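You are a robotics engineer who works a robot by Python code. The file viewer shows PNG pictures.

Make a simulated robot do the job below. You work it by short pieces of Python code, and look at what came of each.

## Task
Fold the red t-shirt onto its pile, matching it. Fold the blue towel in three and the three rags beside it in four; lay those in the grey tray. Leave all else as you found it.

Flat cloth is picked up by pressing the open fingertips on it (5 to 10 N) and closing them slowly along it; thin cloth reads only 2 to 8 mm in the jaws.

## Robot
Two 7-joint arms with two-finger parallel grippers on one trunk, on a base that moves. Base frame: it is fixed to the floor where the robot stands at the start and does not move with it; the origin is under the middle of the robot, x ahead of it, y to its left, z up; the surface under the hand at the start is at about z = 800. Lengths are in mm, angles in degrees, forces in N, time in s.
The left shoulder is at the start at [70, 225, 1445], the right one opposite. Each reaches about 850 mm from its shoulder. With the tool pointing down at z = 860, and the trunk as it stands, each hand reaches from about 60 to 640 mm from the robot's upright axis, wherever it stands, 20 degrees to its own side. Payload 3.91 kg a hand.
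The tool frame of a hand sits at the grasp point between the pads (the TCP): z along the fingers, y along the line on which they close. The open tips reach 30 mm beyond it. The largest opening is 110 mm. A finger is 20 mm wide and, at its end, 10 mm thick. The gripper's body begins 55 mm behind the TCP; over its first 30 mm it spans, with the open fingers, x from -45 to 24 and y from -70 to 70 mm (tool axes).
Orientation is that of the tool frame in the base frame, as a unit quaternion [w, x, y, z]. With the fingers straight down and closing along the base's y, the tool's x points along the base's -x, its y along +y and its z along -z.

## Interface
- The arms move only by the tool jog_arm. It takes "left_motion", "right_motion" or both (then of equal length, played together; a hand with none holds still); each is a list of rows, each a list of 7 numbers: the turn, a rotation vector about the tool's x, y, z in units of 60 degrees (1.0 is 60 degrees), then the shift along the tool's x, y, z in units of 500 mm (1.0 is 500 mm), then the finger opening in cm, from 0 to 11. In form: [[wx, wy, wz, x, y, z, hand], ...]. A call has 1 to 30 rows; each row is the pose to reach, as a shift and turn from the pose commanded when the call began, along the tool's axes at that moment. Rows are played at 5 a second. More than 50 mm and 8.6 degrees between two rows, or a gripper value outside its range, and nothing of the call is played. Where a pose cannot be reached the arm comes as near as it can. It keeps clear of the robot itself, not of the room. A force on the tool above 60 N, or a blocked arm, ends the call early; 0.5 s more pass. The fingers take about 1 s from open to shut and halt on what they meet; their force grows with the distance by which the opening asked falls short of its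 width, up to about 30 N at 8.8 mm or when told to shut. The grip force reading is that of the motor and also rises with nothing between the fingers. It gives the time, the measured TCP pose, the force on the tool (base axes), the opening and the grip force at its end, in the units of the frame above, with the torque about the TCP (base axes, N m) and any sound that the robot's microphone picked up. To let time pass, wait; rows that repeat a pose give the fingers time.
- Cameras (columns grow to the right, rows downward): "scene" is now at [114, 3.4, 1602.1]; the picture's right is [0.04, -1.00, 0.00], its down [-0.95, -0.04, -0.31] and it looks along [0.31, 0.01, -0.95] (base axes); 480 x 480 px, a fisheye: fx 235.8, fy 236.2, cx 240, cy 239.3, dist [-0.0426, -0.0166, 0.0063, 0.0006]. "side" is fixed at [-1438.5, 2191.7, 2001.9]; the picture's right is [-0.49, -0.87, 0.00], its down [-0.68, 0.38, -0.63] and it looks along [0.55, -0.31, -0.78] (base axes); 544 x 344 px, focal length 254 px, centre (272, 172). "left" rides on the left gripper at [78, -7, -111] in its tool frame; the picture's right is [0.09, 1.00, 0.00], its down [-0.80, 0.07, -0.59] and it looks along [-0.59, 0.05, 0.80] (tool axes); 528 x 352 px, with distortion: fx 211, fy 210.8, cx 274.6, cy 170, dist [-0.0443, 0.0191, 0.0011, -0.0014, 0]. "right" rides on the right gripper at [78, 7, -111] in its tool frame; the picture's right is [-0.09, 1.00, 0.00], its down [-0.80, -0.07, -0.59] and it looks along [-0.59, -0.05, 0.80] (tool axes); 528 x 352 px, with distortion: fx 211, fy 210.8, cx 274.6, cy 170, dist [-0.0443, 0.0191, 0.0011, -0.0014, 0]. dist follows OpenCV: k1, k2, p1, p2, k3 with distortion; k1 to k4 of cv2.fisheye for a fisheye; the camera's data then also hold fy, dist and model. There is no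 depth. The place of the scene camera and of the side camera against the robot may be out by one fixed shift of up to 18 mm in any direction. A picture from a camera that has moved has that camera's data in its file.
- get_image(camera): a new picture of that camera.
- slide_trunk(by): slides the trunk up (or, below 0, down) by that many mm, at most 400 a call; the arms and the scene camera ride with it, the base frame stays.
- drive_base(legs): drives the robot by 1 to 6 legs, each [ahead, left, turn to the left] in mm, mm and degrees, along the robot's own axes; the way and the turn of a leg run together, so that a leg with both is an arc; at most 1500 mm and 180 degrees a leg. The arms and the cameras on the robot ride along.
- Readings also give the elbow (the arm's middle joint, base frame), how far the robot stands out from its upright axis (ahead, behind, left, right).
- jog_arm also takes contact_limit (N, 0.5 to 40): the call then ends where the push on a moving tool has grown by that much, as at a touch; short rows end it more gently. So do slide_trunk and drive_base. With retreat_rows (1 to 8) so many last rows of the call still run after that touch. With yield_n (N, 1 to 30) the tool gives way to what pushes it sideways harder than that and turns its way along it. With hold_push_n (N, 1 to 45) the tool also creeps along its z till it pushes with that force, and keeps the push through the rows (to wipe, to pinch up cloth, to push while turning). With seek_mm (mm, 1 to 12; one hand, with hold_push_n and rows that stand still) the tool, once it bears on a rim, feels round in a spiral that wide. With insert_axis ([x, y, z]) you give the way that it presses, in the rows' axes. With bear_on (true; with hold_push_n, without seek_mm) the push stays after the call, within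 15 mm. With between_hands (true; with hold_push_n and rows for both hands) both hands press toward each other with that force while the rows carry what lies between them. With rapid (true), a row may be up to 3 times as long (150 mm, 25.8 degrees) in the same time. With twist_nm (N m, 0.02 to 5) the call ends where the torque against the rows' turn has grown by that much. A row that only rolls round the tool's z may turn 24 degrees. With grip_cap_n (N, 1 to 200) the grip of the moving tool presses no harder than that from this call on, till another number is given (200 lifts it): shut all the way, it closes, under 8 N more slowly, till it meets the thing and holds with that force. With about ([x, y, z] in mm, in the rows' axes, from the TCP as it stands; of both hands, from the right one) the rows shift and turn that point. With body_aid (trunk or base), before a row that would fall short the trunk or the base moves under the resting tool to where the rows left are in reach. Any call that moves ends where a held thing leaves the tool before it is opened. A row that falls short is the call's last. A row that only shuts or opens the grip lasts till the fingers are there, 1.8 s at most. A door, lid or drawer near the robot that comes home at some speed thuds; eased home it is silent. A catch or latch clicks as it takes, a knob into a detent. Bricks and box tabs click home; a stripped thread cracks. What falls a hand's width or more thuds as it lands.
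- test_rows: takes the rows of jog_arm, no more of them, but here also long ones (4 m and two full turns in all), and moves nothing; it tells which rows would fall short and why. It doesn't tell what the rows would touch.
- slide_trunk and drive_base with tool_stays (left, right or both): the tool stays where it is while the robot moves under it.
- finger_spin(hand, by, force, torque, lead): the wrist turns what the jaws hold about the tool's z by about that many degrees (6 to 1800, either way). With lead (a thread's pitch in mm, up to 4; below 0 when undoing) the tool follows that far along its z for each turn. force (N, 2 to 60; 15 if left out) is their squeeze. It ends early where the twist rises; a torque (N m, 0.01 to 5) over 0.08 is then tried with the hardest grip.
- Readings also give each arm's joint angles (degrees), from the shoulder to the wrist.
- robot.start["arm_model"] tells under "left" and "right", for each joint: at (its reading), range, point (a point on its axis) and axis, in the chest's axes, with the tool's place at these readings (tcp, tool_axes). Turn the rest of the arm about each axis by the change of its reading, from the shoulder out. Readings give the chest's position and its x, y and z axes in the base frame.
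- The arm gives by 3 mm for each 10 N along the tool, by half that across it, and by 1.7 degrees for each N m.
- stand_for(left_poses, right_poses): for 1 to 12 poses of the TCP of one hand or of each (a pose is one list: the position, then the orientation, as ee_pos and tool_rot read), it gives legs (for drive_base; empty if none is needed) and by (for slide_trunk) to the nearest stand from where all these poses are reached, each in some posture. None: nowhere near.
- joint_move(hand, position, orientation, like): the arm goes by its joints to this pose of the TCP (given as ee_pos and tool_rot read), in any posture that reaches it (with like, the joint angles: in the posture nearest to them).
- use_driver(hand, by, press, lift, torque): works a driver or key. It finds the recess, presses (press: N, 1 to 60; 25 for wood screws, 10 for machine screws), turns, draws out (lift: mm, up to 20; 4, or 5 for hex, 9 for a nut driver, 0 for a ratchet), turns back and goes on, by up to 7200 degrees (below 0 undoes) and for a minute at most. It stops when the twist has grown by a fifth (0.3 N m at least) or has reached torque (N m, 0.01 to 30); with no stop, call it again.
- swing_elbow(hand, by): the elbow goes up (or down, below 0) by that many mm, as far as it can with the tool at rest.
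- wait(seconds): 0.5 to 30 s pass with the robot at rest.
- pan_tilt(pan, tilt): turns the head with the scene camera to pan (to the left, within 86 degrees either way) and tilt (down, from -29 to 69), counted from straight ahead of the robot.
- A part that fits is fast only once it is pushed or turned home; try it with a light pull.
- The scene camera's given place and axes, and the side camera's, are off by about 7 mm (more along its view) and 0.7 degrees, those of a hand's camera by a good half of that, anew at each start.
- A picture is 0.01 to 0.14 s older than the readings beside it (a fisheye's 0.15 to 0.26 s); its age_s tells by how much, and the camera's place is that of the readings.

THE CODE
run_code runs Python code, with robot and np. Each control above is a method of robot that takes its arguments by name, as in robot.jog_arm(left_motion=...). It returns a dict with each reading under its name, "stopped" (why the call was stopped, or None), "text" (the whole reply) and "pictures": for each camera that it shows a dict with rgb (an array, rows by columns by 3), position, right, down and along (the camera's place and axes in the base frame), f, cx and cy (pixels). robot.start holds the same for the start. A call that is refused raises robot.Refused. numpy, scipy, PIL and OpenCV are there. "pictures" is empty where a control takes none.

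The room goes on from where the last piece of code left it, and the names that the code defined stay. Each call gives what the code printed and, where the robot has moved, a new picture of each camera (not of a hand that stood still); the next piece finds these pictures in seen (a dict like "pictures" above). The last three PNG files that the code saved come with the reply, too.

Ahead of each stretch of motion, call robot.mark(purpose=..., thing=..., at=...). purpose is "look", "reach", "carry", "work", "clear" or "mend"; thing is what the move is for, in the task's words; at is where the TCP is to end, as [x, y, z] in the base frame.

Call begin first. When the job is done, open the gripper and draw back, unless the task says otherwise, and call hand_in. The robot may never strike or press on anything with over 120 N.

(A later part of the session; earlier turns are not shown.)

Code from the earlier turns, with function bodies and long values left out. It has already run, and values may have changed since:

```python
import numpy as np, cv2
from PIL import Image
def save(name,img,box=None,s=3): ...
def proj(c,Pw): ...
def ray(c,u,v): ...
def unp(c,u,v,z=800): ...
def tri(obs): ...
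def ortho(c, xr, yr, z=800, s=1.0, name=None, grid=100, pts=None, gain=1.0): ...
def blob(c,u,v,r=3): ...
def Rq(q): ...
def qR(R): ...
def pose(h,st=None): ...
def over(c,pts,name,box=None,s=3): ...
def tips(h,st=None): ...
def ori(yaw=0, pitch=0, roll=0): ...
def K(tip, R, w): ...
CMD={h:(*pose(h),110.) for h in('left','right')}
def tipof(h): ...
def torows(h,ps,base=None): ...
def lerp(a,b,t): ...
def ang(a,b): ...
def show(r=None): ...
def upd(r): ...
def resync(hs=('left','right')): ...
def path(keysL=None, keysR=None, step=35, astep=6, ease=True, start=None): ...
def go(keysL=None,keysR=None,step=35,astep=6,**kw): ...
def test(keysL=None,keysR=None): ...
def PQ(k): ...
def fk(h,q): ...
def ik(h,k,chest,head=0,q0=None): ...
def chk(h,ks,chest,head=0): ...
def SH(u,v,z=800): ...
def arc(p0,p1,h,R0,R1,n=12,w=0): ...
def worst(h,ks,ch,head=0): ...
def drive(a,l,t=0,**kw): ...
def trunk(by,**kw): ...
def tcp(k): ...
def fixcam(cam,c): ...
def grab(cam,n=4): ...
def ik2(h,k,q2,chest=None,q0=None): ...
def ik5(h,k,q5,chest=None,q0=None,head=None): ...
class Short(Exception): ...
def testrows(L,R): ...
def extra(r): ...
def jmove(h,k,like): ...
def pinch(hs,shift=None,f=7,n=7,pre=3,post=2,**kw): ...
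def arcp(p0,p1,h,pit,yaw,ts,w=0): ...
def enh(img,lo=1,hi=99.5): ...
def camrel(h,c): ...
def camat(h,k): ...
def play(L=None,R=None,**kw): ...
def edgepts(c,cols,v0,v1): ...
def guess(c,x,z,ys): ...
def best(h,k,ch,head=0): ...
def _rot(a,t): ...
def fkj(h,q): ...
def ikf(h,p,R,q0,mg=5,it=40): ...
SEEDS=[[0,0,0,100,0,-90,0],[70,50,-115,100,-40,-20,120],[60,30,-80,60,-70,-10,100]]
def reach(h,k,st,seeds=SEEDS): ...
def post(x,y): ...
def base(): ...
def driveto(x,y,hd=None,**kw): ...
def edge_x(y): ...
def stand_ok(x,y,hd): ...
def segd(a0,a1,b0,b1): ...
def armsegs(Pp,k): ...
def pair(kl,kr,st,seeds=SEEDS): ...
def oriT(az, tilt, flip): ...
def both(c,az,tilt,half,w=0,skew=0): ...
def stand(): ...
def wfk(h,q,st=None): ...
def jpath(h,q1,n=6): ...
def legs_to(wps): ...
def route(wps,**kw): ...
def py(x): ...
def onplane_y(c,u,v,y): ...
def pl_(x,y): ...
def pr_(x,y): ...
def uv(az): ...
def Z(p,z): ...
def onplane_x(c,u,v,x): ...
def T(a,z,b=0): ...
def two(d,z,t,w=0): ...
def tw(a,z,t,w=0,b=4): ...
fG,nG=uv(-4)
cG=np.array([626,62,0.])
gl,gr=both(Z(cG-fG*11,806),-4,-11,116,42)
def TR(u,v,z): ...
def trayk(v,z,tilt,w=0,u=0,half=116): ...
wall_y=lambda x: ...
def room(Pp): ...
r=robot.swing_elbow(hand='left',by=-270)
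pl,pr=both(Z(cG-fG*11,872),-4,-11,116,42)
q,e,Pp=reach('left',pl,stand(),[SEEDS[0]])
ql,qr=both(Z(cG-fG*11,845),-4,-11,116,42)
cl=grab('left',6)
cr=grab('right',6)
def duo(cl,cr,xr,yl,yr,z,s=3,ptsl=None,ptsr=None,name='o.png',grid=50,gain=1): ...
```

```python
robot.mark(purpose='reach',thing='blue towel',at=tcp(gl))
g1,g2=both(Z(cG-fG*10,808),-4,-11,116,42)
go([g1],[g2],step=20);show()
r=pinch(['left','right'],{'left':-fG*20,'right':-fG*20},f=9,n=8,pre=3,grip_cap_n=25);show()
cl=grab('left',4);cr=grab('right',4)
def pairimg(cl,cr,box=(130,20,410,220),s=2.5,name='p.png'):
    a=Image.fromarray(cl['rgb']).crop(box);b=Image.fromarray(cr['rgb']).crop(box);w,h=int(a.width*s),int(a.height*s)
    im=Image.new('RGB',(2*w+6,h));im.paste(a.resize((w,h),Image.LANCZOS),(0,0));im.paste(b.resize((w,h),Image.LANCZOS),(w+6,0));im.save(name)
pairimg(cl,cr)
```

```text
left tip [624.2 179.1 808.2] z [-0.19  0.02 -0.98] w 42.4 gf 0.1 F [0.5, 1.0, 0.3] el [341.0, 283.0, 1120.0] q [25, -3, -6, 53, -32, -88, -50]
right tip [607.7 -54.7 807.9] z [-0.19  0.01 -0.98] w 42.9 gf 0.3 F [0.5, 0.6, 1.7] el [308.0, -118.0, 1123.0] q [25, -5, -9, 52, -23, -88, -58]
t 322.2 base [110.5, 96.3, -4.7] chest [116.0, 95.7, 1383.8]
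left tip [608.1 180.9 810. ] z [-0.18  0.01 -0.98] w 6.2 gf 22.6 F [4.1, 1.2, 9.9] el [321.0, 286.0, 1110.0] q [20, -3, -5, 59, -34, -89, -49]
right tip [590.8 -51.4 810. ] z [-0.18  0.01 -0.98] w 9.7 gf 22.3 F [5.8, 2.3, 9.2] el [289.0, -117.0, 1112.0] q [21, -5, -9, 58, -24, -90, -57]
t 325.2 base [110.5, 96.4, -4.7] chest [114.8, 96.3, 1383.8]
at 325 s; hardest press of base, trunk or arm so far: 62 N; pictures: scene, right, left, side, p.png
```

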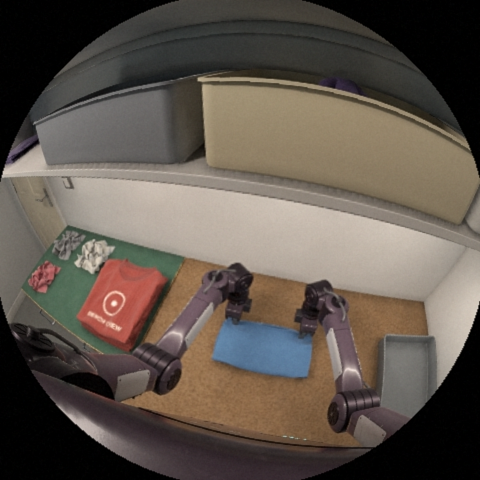

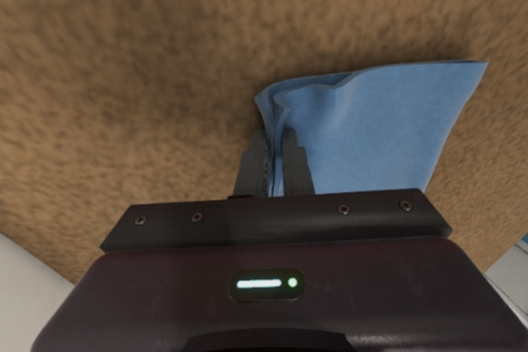

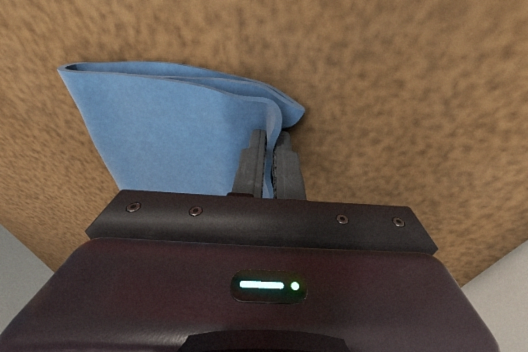

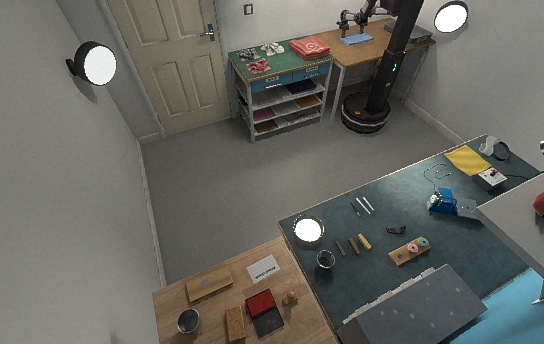

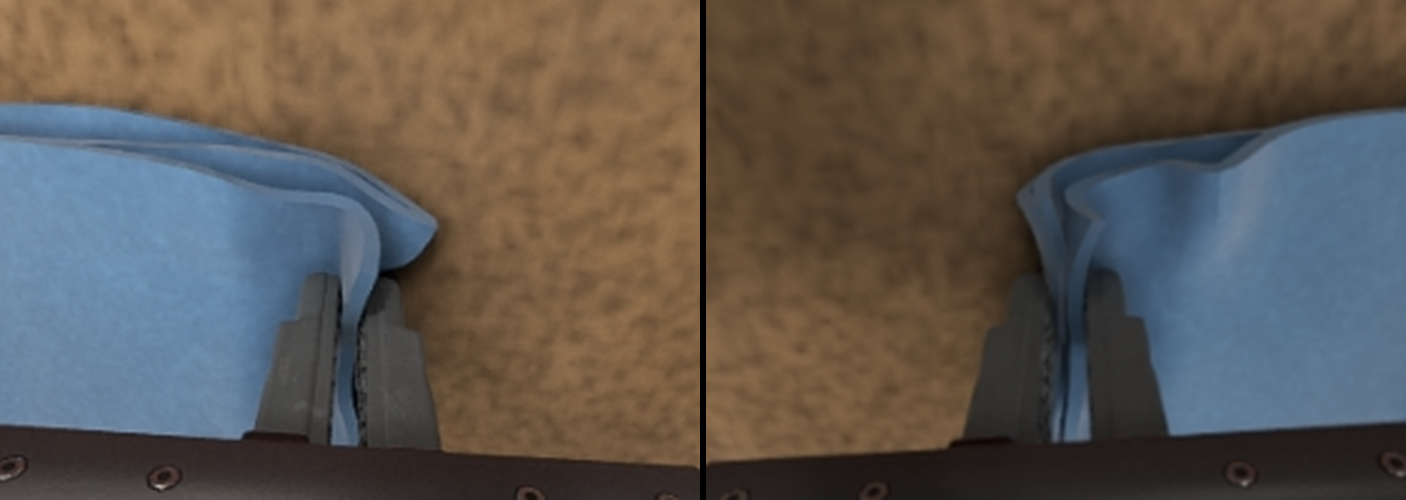

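```python
robot.mark(purpose='carry',thing='blue towel',at=[480,-430,850])
cH=(tipof('left')+tipof('right'))/2;hf=np.linalg.norm(tipof('left')-tipof('right'))/2;print(cH,hf)
a,b=both(Z(cH-fG*22,858),-4,-8,hf,0)
go([a],[b],step=20);show()
cl=grab('left',4);cr=grab('right',4);pairimg(cl,cr)
```

```text
[599.47117065  64.74278957 809.9877881 ] 116.49329244725723
left tip [581.9 181.8 852.3] z [-0.16  0.02 -0.99] w 4.9 gf 19.5 F [1.1, 0.8, -1.5] el [278.0, 273.0, 1096.0] q [12, -6, -1, 76, -38, -99, -48]
right tip [566.1 -51.2 853.4] z [-0.15  0.01 -0.99] w 7.0 gf 24.0 F [1.2, 1.6, -1.0] el [247.0, -106.0, 1097.0] q [12, -6, -6, 76, -27, -98, -56]
t 326.6 base [110.4, 96.3, -4.7] chest [115.8, 95.6, 1383.7]
at 327 s; hardest press of base, trunk or arm so far: 62 N; pictures: scene, right, left, side, p.png
```

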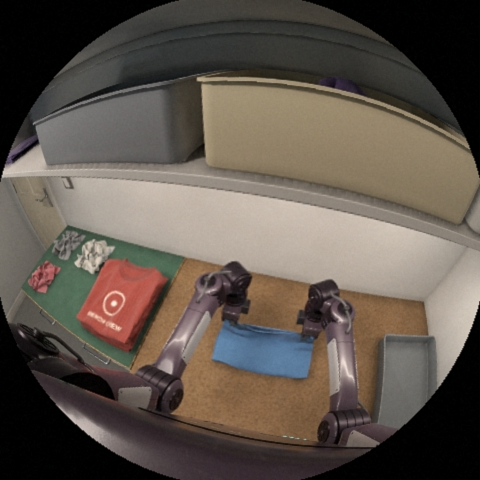

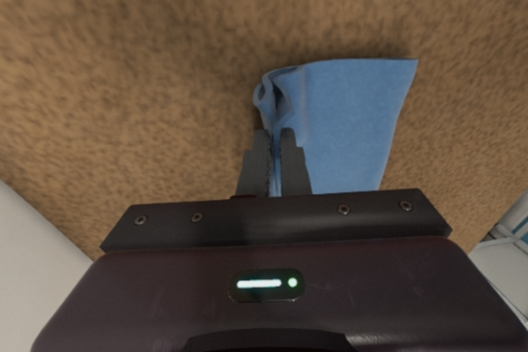

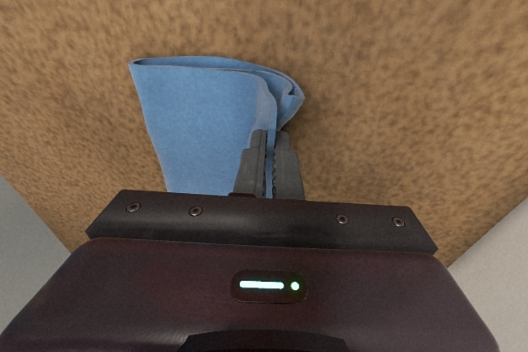

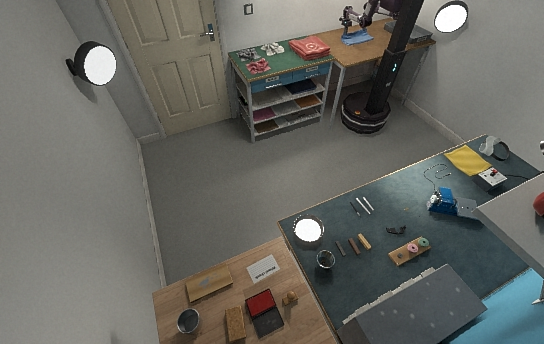

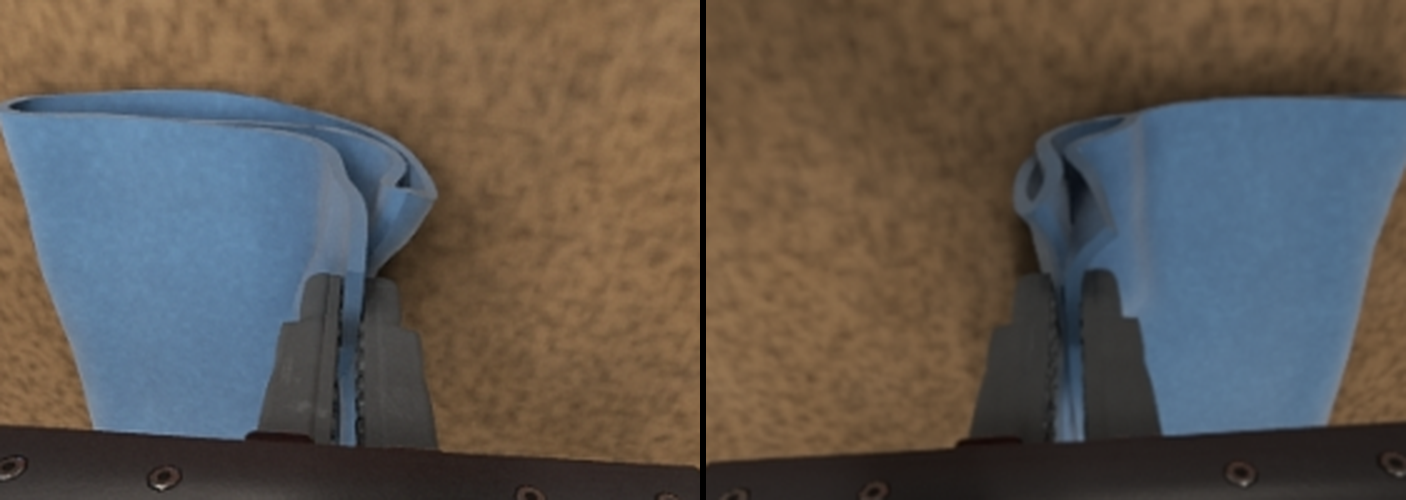

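```python
print(proj(cl,np.array([638,220,806.]))[:2], [unp(cl,304,98,z).round() for z in (806,820,835,850)])
c=grab('scene',6);save('a.png',c['rgb'],(195,290,335,390),8)
s_=grab('side',6);save('s.png',s_['rgb'],(325,5,395,55),14)
```

```text
(np.float64(346.89093749482606), np.float64(80.01021186830116)) [array([605., 203., 806.]), array([605., 207., 820.]), array([605., 212., 835.]), array([605., 216., 850.])]
at 327 s; hardest press of base, trunk or arm so far: 62 N; pictures: a.png, s.png
```

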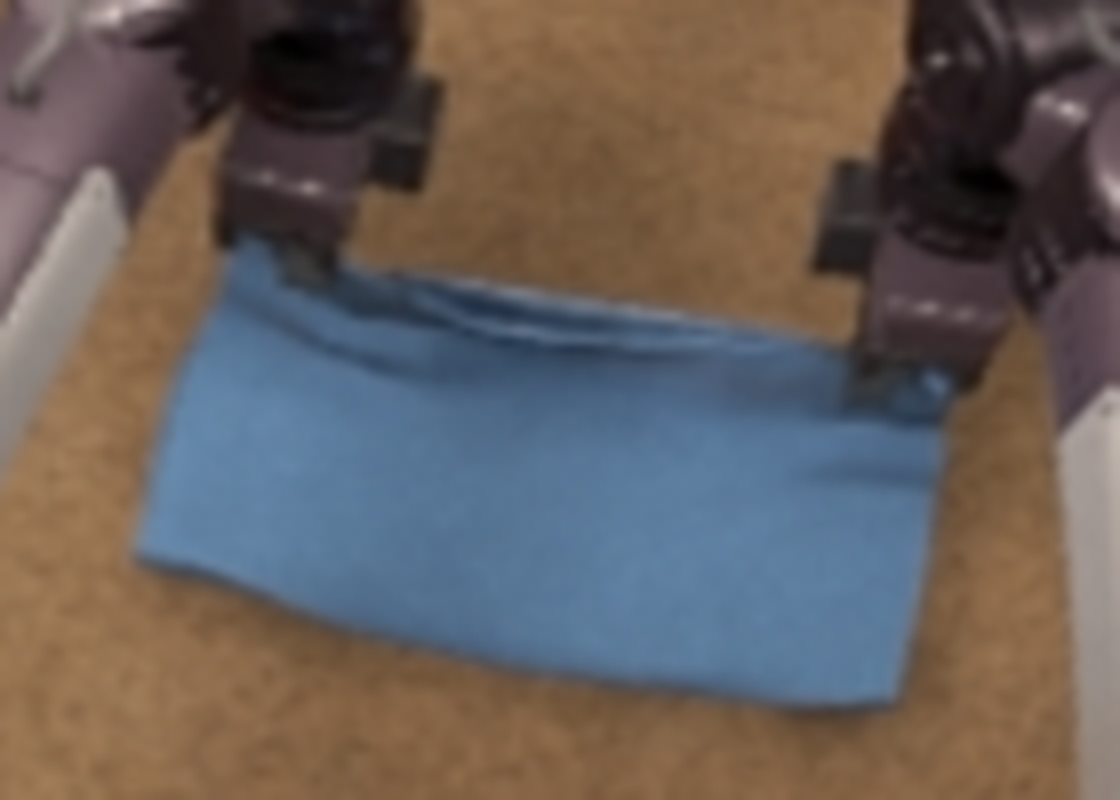

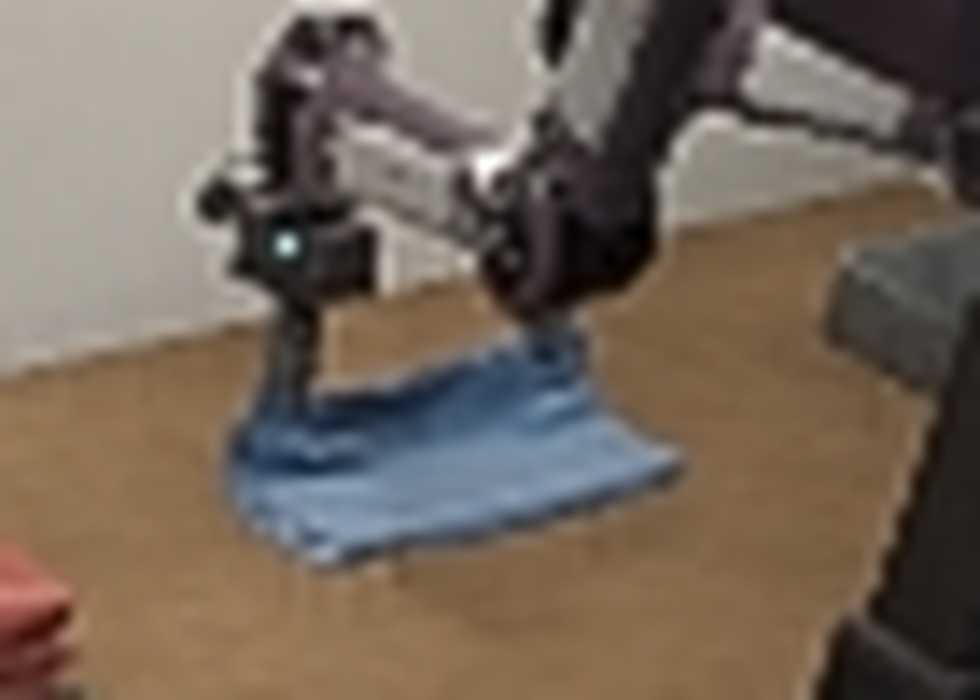

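```python
ST_T=(55,-50,-50)
def relpose(k,frm,to):
    Rz=_rot((0,0,1),np.radians(to[2]-frm[2]));p=Rz@(k[0]-[frm[0],frm[1],0])+[to[0],to[1],0];return (p,Rz@k[1],k[2])
hl,hr=trayk(0,1065,35,half=hf)
b0=tuple(base())
hl0,hr0=relpose(hl,ST_T,b0),relpose(hr,ST_T,b0);print(tcp(hl0),tcp(hr0))
cM=(hl0[0]+hl0[1][:,2]*30+hr0[0]+hr0[1][:,2]*30)/2;print(cM)
c0=(tipof('left')+tipof('right'))/2
ks=[both(Z(c0-fG*15,920),-4,5,hf),both(Z(c0-fG*18,985),-8,18,hf)]
azE=-95-ST_T[2]+b0[2];c1=Z(c0-fG*18,985)
for t in (.25,.5,.75,1):
    ks.append(both(Z(c1+(cM-c1)*t,985+80*np.sin(t*np.pi/2)),-8+(azE+8)*t,18+17*np.sin(t*np.pi/2),hf))
L,R=path([k[0] for k in ks],[k[1] for k in ks],step=24,astep=4.5);print(len(L),testrows(L,R))
for k in ks:
    e,d,a,b=pair(*k,stand(),[SEEDS[0]]);print(round(e,1),round(d),a[0].round(),b[0].round(),a[2][3].round(),b[2][3].round())
print([stand_ok(*(np.array(b0)+(np.array(ST_T)-b0)*t)) for t in np.linspace(0,1,6)])
```

```text
[724.3, 91.8, 1089.6] [545.9, -58.0, 1089.6]
[ 646.14438406    3.75864607 1065.        ]
19 left hand would fall short: row 14, 15, 16, 17, 18, 19 (row 14: the arm would meet the robot's body; short by 19.0 mm and 4.0 degrees; another posture of the arm reaches the last pose; with body_aid the robot looks for a place from which the rows are in reach)
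right hand would fall short: row 13, 14, 15, 16, 17, 18, 19 (row 13: the arm would meet the robot's body; short by 8.0 mm and 4.0 degrees; another posture of the arm reaches the last pose; with body_aid the robot looks for a place from which the rows are in reach)
0.3 233 [ -0.  -4.  -6. 101. -36. -98. -48.] [  1.  -4.  -9. 100. -36. -98. -47.] [ 219.  287. 1085.] [ 192. -111. 1086.]
0.4 233 [ -5.  -1.  -8. 117. -36. -95. -49.] [ -4.   5. -17. 117. -32. -96. -39.] [ 195.  308. 1084.] [ 158. -153. 1084.]
0.3 233 [  1.  -5.  -5. 114. -43. -91. -57.] [ -1.  15. -25. 123. -25. -98. -25.] [ 224.  284. 1086.] [ 171. -203. 1091.]
0.2 233 [  8. -11.   1. 108. -51. -88. -65.] [   7.   22.  -34.  124.  -19. -103.  -10.] [ 258.  250. 1096.] [ 203. -241. 1105.]
0.5 233 [ 22. -12.   8.  94. -78. -83. -51.] [  15.   24.  -43.  123.  -14. -110.   -0.] [ 324.  243. 1119.] [ 241. -254. 1119.]
35.0 233 [ 31. -12.   9.  81. -74. -78. -64.] [  15.   25.  -40.  120.  -17. -110.   11.] [ 364.  240. 1142.] [ 275. -302. 1161.]
[np.True_, np.True_, np.True_, np.True_, np.True_, np.True_]
at 327 s; hardest press of base, trunk or arm so far: 62 N; pictures: scene, side
```

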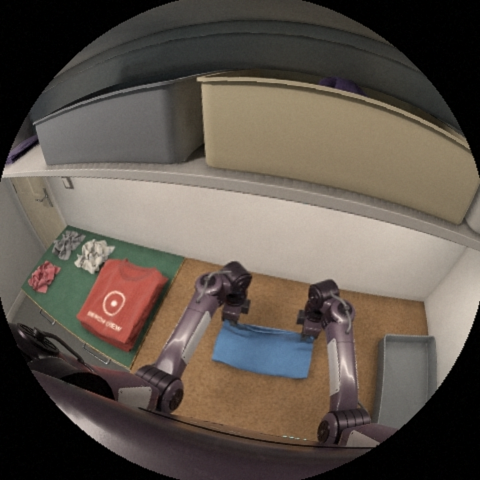

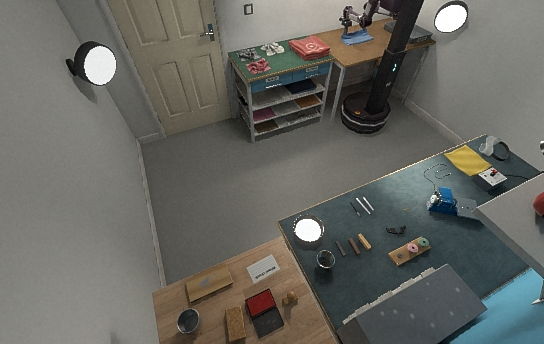

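```python
def seq_for(S,dz):
    b0=tuple(base());sh=np.array([0,0,-dz])
    rel=lambda kk:[(lambda k:(k[0]+sh,k[1],k[2]))(relpose(k,S,b0)) for k in kk]
    H=rel(trayk(0,1060,30,half=hf));cM=(H[0][0]+H[0][1][:,2]*30+H[1][0]+H[1][1][:,2]*30)/2
    ks=[both(Z(c0-fG*15,920),-4,5,hf),both(Z(c0-fG*18,985-dz*0),-8,18,hf)]
    azE=-95-S[2]+b0[2];c1=Z(c0-fG*18,985)
    for t in (.33,.66,1):
        ks.append(both(Z(c1+(cM-c1)*t,985+(75-dz)*np.sin(t*np.pi/2)),-8+(azE+8)*t,18+12*np.sin(t*np.pi/2),hf))
    for v,z,t in((-60,1050,30),(-100,1020,30),(-100,975,30),(-30,920,25),(20,865,20),(60,815,15),(85,815,15),(85,900,15)):
        ks.append(rel(trayk(v,z,t,half=hf)))
    return ks,cM
for S in [(55,-50,-50),(50,-20,-55),(45,-30,-60),(45,0,-60),(40,-30,-65),(45,30,-60),(45,-80,-60),(40,-80,-70),(60,0,-50)]:
    for dz in (0,60):
        ks,cM=seq_for(S,dz);t=testrows([k[0] for k in ks],[k[1] for k in ks]);print(S,dz,stand_ok(*S),cM.round(),t.replace('\n',' | ')[:330])
```

```text
(55, -50, -50) 0 True [ 646.    4. 1060.] left hand would fall short: row 4, 5, 6, 7, 8, 9, 10, 11, 12, 13 (row 4: the arm would meet the robot's body; short by 11.0 mm and 2.0 degrees; another posture of the arm reaches the last pose; with body_aid the robot looks for a place from which the rows are in reach) | right hand would fall short: row 4, 5, 6, 7, 8, 9, 10, 11,
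(55, -50, -50) 60 True [ 646.    4. 1000.] right hand would fall short: row 4, 5, 6 (row 4: the arm would meet the robot's body; short by 2.0 mm and 4.0 degrees; another posture of the arm reaches the last pose; with body_aid the robot looks for a place from which the rows are in reach)
(50, -20, -55) 0 True [ 678.   35. 1060.] left hand would fall short: row 4, 5, 6, 7, 8, 9, 10, 11, 12, 13 (row 4: the arm would meet the robot's body; short by 12.0 mm and 2.0 degrees; another posture of the arm reaches the last pose; with body_aid the robot looks for a place from which the rows are in reach) | right hand would fall short: row 4, 5, 6, 13 (row 4: the a
(50, -20, -55) 60 True [ 678.   35. 1000.] right hand would fall short: row 5, 6 (row 5: the arm would meet the robot's body; short by 25.0 mm and 12.0 degrees; another posture of the arm reaches the last pose; with body_aid the robot looks for a place from which the rows are in reach)
(45, -30, -60) 0 True [ 676.   94. 1060.] left hand would fall short: row 5, 6, 7, 8, 9, 10, 11, 12, 13 (row 5: the arm would meet the robot's body; short by 51.0 mm and 10.0 degrees; another posture of the arm reaches the last pose; with body_aid the robot looks for a place from which the rows are in reach) | right hand would fall short: row 4, 5, 6 (row 4: the arm wou
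(45, -30, -60) 60 True [ 676.   94. 1000.] right hand would fall short: row 5, 6 (row 5: the arm would meet the robot's body; short by 34.0 mm and 12.0 degrees; another posture of the arm reaches the last pose; with body_aid the robot looks for a place from which the rows are in reach)
(45, 0, -60) 0 True [ 701.   77. 1060.] left hand would fall short: row 4, 5, 6, 7, 8, 9, 10, 11, 12, 13 (row 4: the arm would meet the robot's body; short by 12.0 mm and 2.0 degrees; another posture of the arm reaches the last pose; with body_aid the robot looks for a place from which the rows are in reach) | right hand would fall short: row 4, 5, 6 (row 4: the arm w
(45, 0, -60) 60 True [ 701.   77. 1000.] right hand would fall short: row 5 (row 5: the arm would meet the robot's body; short by 19.0 mm and 5.0 degrees; another posture of the arm reaches the last pose; with body_aid the robot looks for a place from which the rows are in reach)
(40, -30, -65) 0 True [ 677.  147. 1060.] left hand would fall short: row 5, 6, 7, 8, 9, 10, 11, 12, 13 (row 5: the arm would meet the robot's body; short by 30.0 mm and 4.0 degrees; another posture of the arm reaches the last pose; with body_aid the robot looks for a place from which the rows are in reach) | right hand would fall short: row 4, 5, 6 (row 4: the arm woul
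(40, -30, -65) 60 True [ 677.  147. 1000.] right hand would fall short: row 5, 6, 11 (row 5: the arm would meet the robot's body; short by 35.0 mm and 7.0 degrees; another posture of the arm reaches the last pose; with body_aid the robot looks for a place from which the rows are in reach)
(45, 30, -60) 0 True [ 725.   60. 1060.] left hand would fall short: row 4, 5, 6, 7, 8, 9, 10, 11, 12, 13 (row 4: the arm would meet the robot's body; short by 19.0 mm and 3.0 degrees; another posture of the arm reaches the last pose; with body_aid the robot looks for a place from which the rows are in reach) | right hand would fall short: row 5, 6 (row 5: the arm woul
(45, 30, -60) 60 True [ 725.   60. 1000.] left hand would fall short: row 8 (row 8: the arm is stretched; short by 20.0 mm and 0.0 degrees; another posture of the arm reaches the last pose; with body_aid the robot looks for a place from which the rows are in reach)
(45, -80, -60) 0 True [ 635.  123. 1060.] left hand would fall short: row 5, 6, 7, 8, 9, 10, 11, 12, 13 (row 5: the arm would meet the robot's body; short by 23.0 mm and 5.0 degrees; another posture of the arm reaches the last pose; with body_aid the robot looks for a place from which the rows are in reach) | right hand would fall short: row 4, 5, 6, 7, 8, 9, 10, 11, 12
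(45, -80, -60) 60 True [ 635.  123. 1000.] right hand would fall short: row 4, 5, 6 (row 4: the arm would meet the robot's body; short by 15.0 mm and 5.0 degrees; another posture of the arm reaches the last pose; with body_aid the robot looks for a place from which the rows are in reach)
(40, -80, -70) 0 False [ 625.  217. 1060.] left hand would fall short: row 6, 7, 8, 9, 10, 11, 12, 13 (row 6: the arm would meet the robot's body; short by 9.0 mm and 0.0 degrees; another posture of the arm reaches the last pose; with body_aid the robot looks for a place from which the rows are in reach) | right hand would fall short: row 4, 5, 6, 7, 13 (row 4: the arm w
(40, -80, -70) 60 False [ 625.  217. 1000.] left hand would fall short: row 4, 5, 6 (row 4: the arm would meet the robot's body; short by 38.0 mm and 5.0 degrees; another posture of the arm reaches the last pose; with body_aid the robot looks for a place from which the rows are in reach) | right hand would fall short: row 4, 5, 6, 11 (row 4: the arm would meet the robot's
(60, 0, -50) 0 True [ 678.  -35. 1060.] left hand would fall short: row 4, 5, 6, 7, 8, 9, 10, 11, 12, 13 (row 4: the arm would meet the robot's body; short by 31.0 mm and 5.0 degrees; another posture of the arm reaches the last pose; with body_aid the robot looks for a place from which the rows are in reach) | right hand would fall short: row 4, 5, 6 (row 4: the arm w
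(60, 0, -50) 60 True [ 678.  -35. 1000.] left hand would fall short: row 8, 9, 11 (row 8: the arm is stretched; short by 41.0 mm and 0.0 degrees; another posture of the arm reaches the last pose; with body_aid the robot looks for a place from which the rows are in reach) | right hand would fall short: row 5, 6 (row 5: the arm would meet the robot's body; short by 24.0
at 327 s; hardest press of base, trunk or arm so far: 62 N; pictures: scene, side
```

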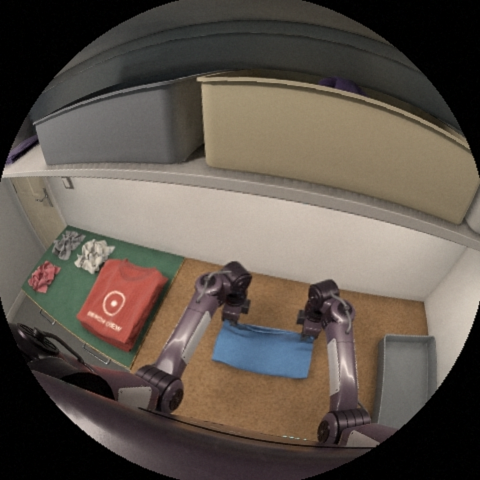

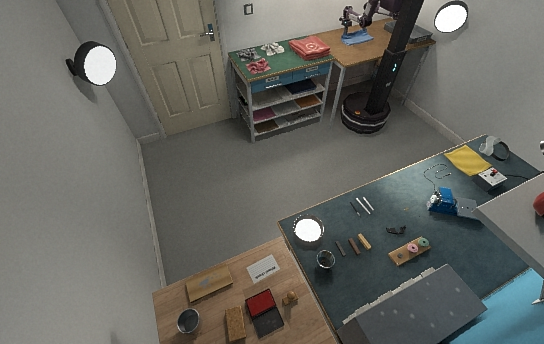

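```python
def seq_for(S,dz,tH=45,vH=-20,zH=1060):
    b0=tuple(base());sh=np.array([0,0,-dz])
    rel=lambda kk:[(lambda k:(k[0]+sh,k[1],k[2]))(relpose(k,S,b0)) for k in kk]
    H=rel(trayk(vH,zH,tH,half=hf));cM=(H[0][0]+H[0][1][:,2]*30+H[1][0]+H[1][1][:,2]*30)/2
    ks=[both(Z(c0-fG*12,890),-4,5,hf),both(Z(c0-fG*12,935),-4,20,hf)]
    azE=-95-S[2]+b0[2];c1=Z(c0-fG*12,935)
    for t in (.33,.66,1):
        ks.append(both(Z(c1+(cM-c1)*t,935+(zH-dz-935)*np.sin(t*np.pi/2)),-4+(azE+4)*t,20+(tH-20)*np.sin(t*np.pi/2),hf))
    for v,z,t in((-60,1050,tH),(-100,1020,tH-5),(-100,975,35),(-30,920,27),(20,865,20),(60,815,15),(85,815,15),(85,900,15)):
        ks.append(rel(trayk(v,z,t,half=hf)))
    return ks,cM
for S in [(55,-50,-50),(50,-20,-55),(45,-30,-60),(55,-35,-52)]:
    for tH in (40,50):
        ks,cM=seq_for(S,60,tH);t=testrows([k[0] for k in ks],[k[1] for k in ks]);print(S,tH,stand_ok(*S),cM.round(),t.replace('\n',' | ')[:330])
```

```text
(55, -50, -50) 40 True [ 659.  -12. 1000.] right hand would fall short: row 5, 6, 7 (row 5: the arm would meet the robot's body; short by 16.0 mm and 17.0 degrees; another posture of the arm reaches the last pose; with body_aid the robot looks for a place from which the rows are in reach)
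(55, -50, -50) 50 True [ 659.  -12. 1000.] every row is in reach
(50, -20, -55) 40 True [ 692.   21. 1000.] right hand would fall short: row 5, 6 (row 5: the arm would meet the robot's body; short by 22.0 mm and 12.0 degrees; another posture of the arm reaches the last pose; with body_aid the robot looks for a place from which the rows are in reach)
(50, -20, -55) 50 True [ 692.   21. 1000.] every row is in reach
(45, -30, -60) 40 True [ 691.   81. 1000.] right hand would fall short: row 5, 6 (row 5: the arm would meet the robot's body; short by 30.0 mm and 11.0 degrees; another posture of the arm reaches the last pose; with body_aid the robot looks for a place from which the rows are in reach)
(45, -30, -60) 50 True [ 691.   81. 1000.] every row is in reach
(55, -35, -52) 40 True [ 673.   -3. 1000.] right hand would fall short: row 5, 6, 7 (row 5: the arm would meet the robot's body; short by 18.0 mm and 15.0 degrees; another posture of the arm reaches the last pose; with body_aid the robot looks for a place from which the rows are in reach)
(55, -35, -52) 50 True [ 673.   -3. 1000.] every row is in reach
at 327 s; hardest press of base, trunk or arm so far: 62 N; pictures: scene, side
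```

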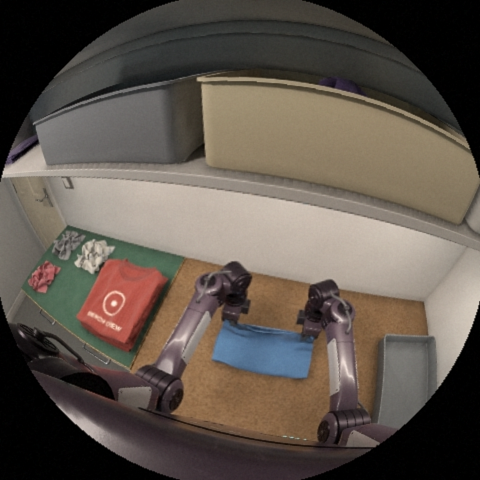

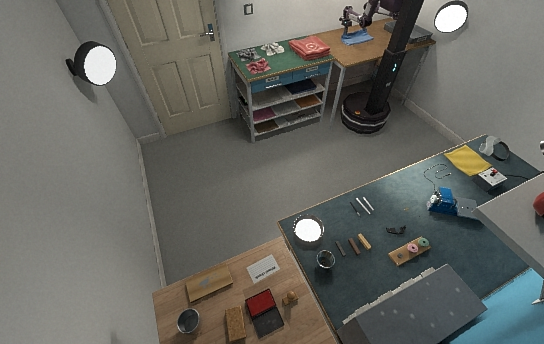

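```python
robot.mark(purpose='carry',thing='blue towel',at=[480,-430,850])
S=(55,-48,-51)
ks,cM=seq_for(S,60,52,zH=1066)
trunk(60)
up=lambda k:(k[0]+[0,0,60],k[1],k[2])
L,R=path([up(k[0]) for k in ks[:5]],[up(k[1]) for k in ks[:5]],step=22,astep=5);print(len(L))
play(L,R);show()
cl=grab('left',4);cr=grab('right',4);pairimg(cl,cr,box=(60,0,470,230),s=1.7)
s_=grab('side',6);save('s.png',s_['rgb'],(325,0,395,55),14)
```

```text
20
left tip [ 749.1   72.7 1067. ] z [ 0.52 -0.6  -0.61] w 3.5 gf 30.4 F [-2.0, 0.2, -1.0] el [350.0, 406.0, 1200.0] q [27, 22, -30, 84, -42, -28, -53]
right tip [ 573.4  -79.2 1067.1] z [ 0.52 -0.6  -0.61] w 6.5 gf 25.9 F [-0.7, 1.8, 0.6] el [320.0, -279.0, 1233.0] q [38, 29, -76, 108, -14, -111, 33]
t 333.5 base [110.5, 96.3, -4.7] chest [116.6, 95.7, 1443.4]
at 335 s; hardest press of base, trunk or arm so far: 62 N; pictures: scene, right, left, side, p.png, s.png
```

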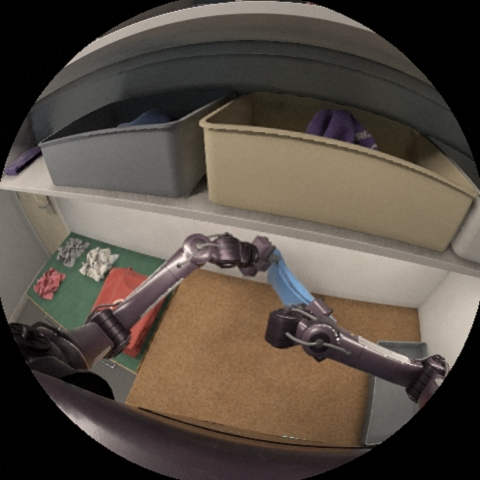

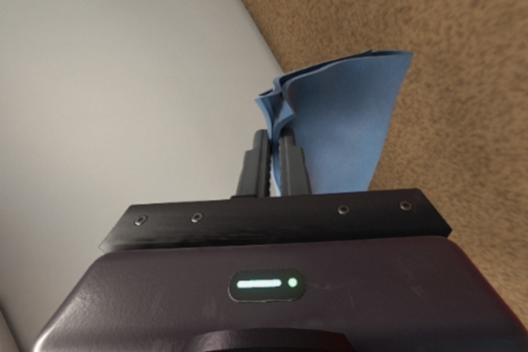

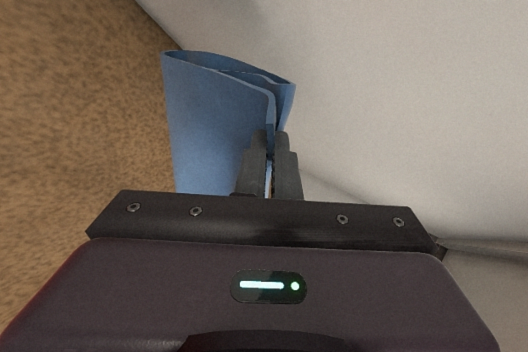

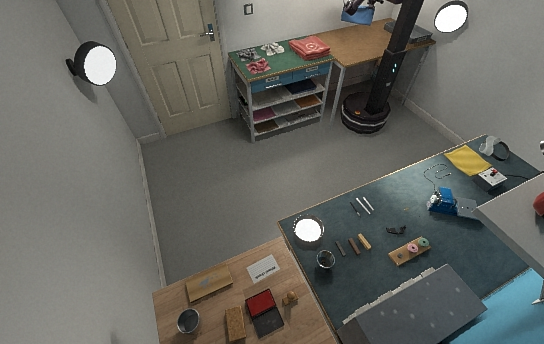

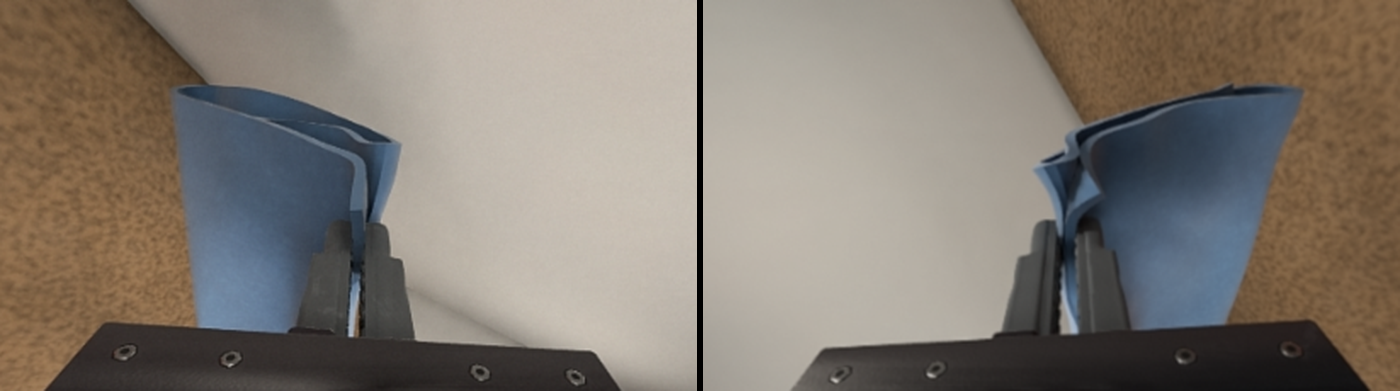

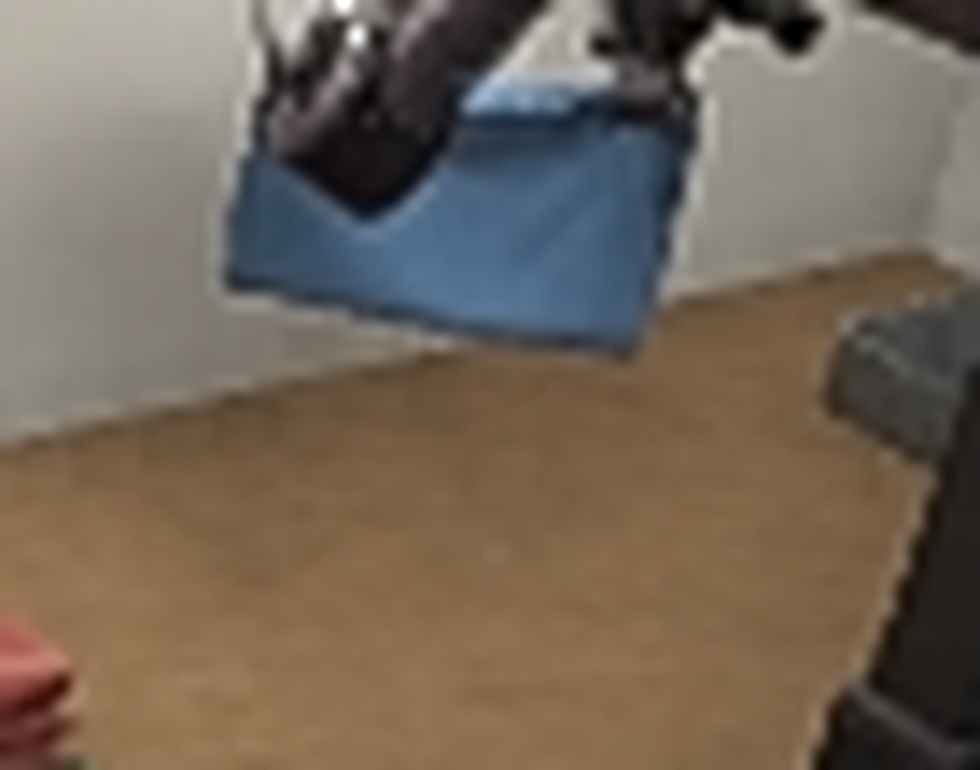

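```python
robot.mark(purpose='carry',thing='blue towel',at=[480,-520,1085])
driveto(*S);show()
cl=grab('left',4);cr=grab('right',4);c=grab('scene',4)
save('l.png',cl['rgb'],None,2);save('r.png',cr['rgb'],None,2);save('a.png',c['rgb'],(130,200,400,470),4)
```

```text
>> stopped in leg 1: the robot was blocked (the scanner: something stands in an arm's way); the commanded pose is now the measured one
STOPPED stopped in leg 1: the robot was blocked (the scanner: something stands in an arm's way); the commanded pose is now the measured one
STOPPED: stopped in leg 1: the robot was blocked (the scanner: something stands in an arm's way); the commanded pose is now the measured one
left tip [ 644.3 -309.6 1067.2] z [ 0.18 -0.77 -0.61] w 3.5 gf 30.2 F [0.0, -1.2, -0.6] el [443.9, 170.0, 1200.0] q [27, 22, -30, 84, -42, -28, -53]
right tip [ 417.8 -363.6 1066.3] z [ 0.19 -0.77 -0.61] w 6.5 gf 25.6 F [0.9, 3.1, 1.4] el [101.0, -424.0, 1234.0] q [38, 29, -77, 108, -14, -111, 33]
t 341.4 base [90.1, 6.5, -32.7] chest [93.2, 2.3, 1443.5]
at 342 s; hardest press of base, trunk or arm so far: 62 N; pictures: scene, right, left, side, l.png, r.png, a.png
```

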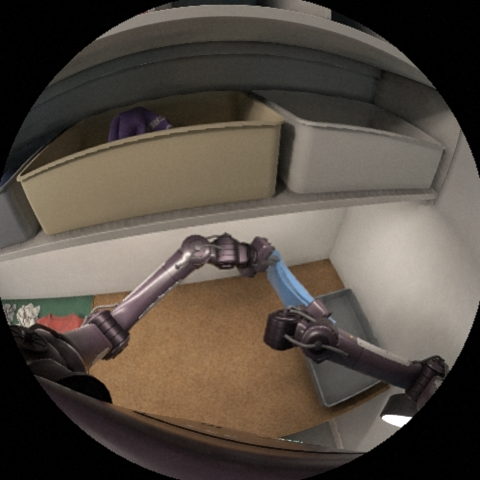

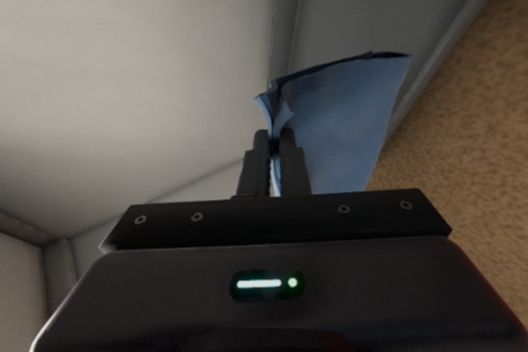

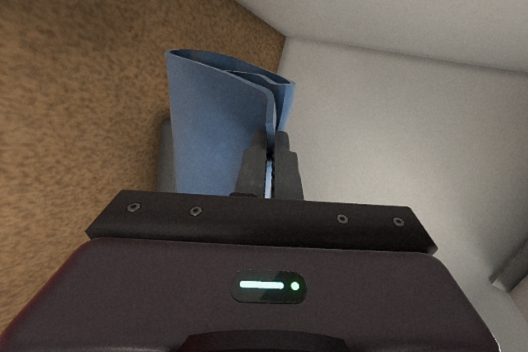

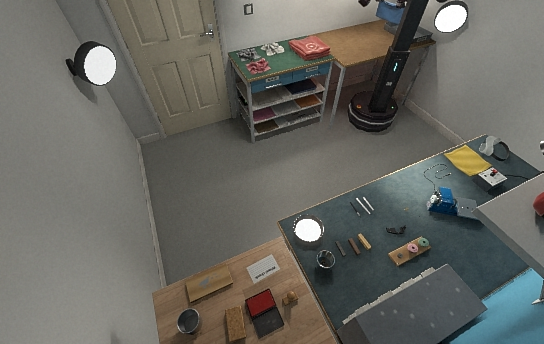

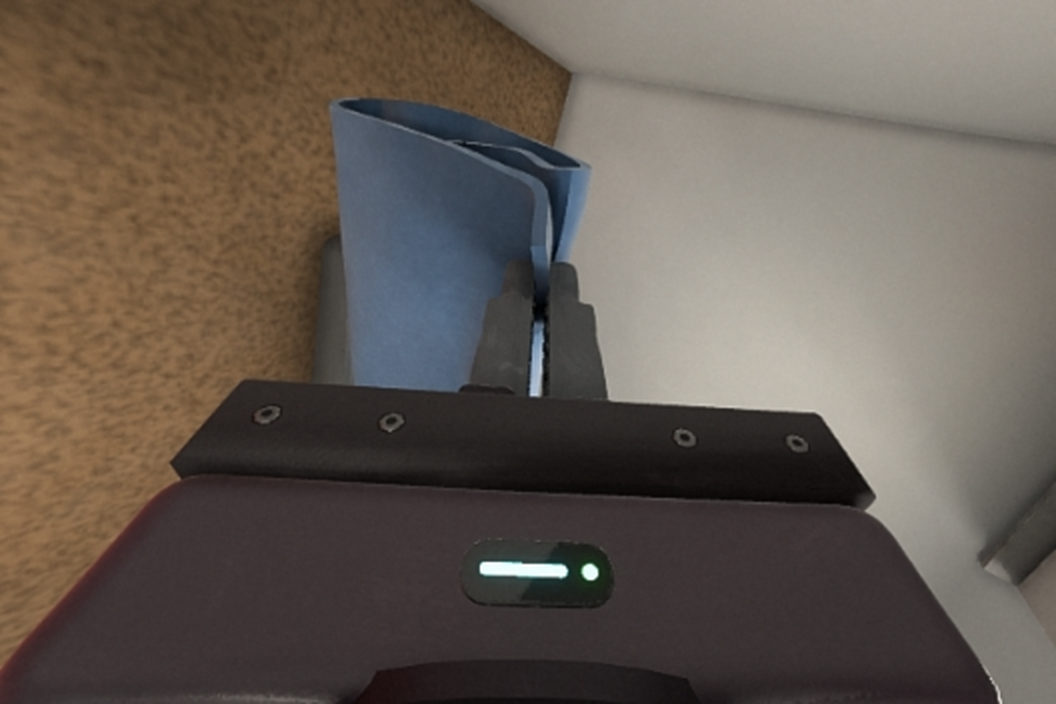

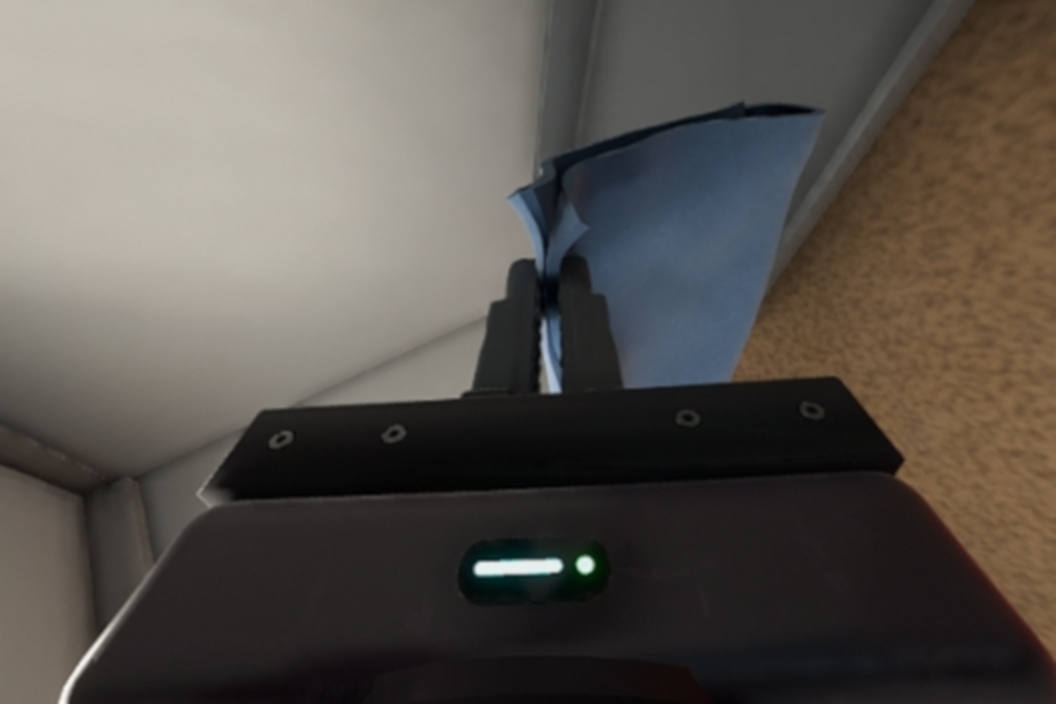

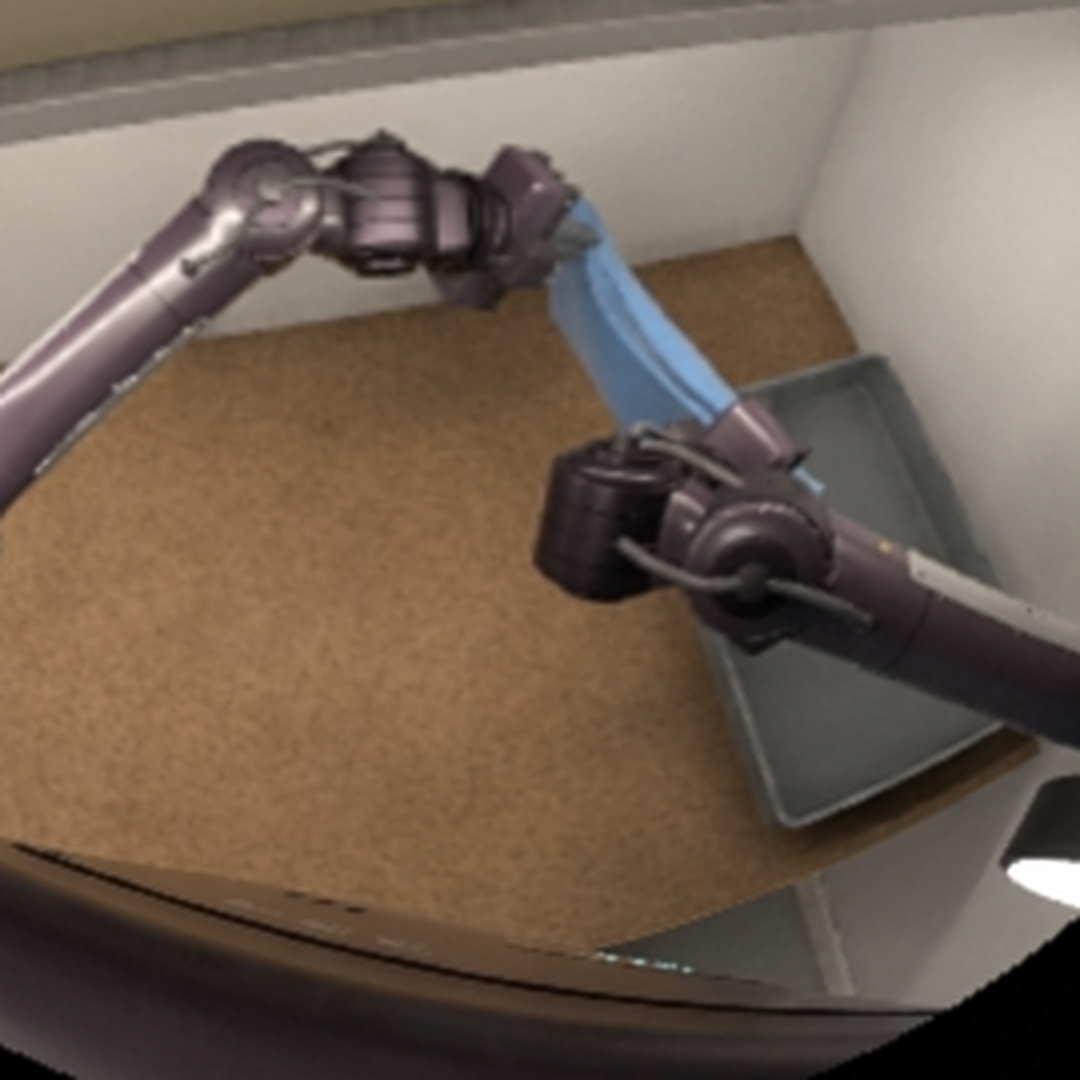

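```python
c=grab('scene',6);s_=grab('side',6)
save('a.png',c['rgb'],(350,340,460,450),9);save('s.png',s_['rgb'],(380,0,500,80),9)
g=s_['rgb'].min(2);ys,xs=np.nonzero(g[0:50,425:480]>245);print(xs.mean()+425,ys.mean(),xs.min()+425,xs.max()+425,ys.min(),ys.max())
P=tri([(s_,xs.mean()+425,ys.mean()),(c,399,419)]);print(P,proj(c,P)[:2],proj(s_,P)[:2],np.linalg.norm(P-s_['position']))
```

```text
450.3543307086614 18.031496062992126 435 466 5 31
[  -5.75831925 -438.83720546 1072.81072391] (np.float64(405.26141383146785), np.float64(419.2562365537063)) (np.float64(447.6907208857132), np.float64(19.202525010313536)) 3136.189024283504
at 342 s; hardest press of base, trunk or arm so far: 62 N; pictures: a.png, s.png
```

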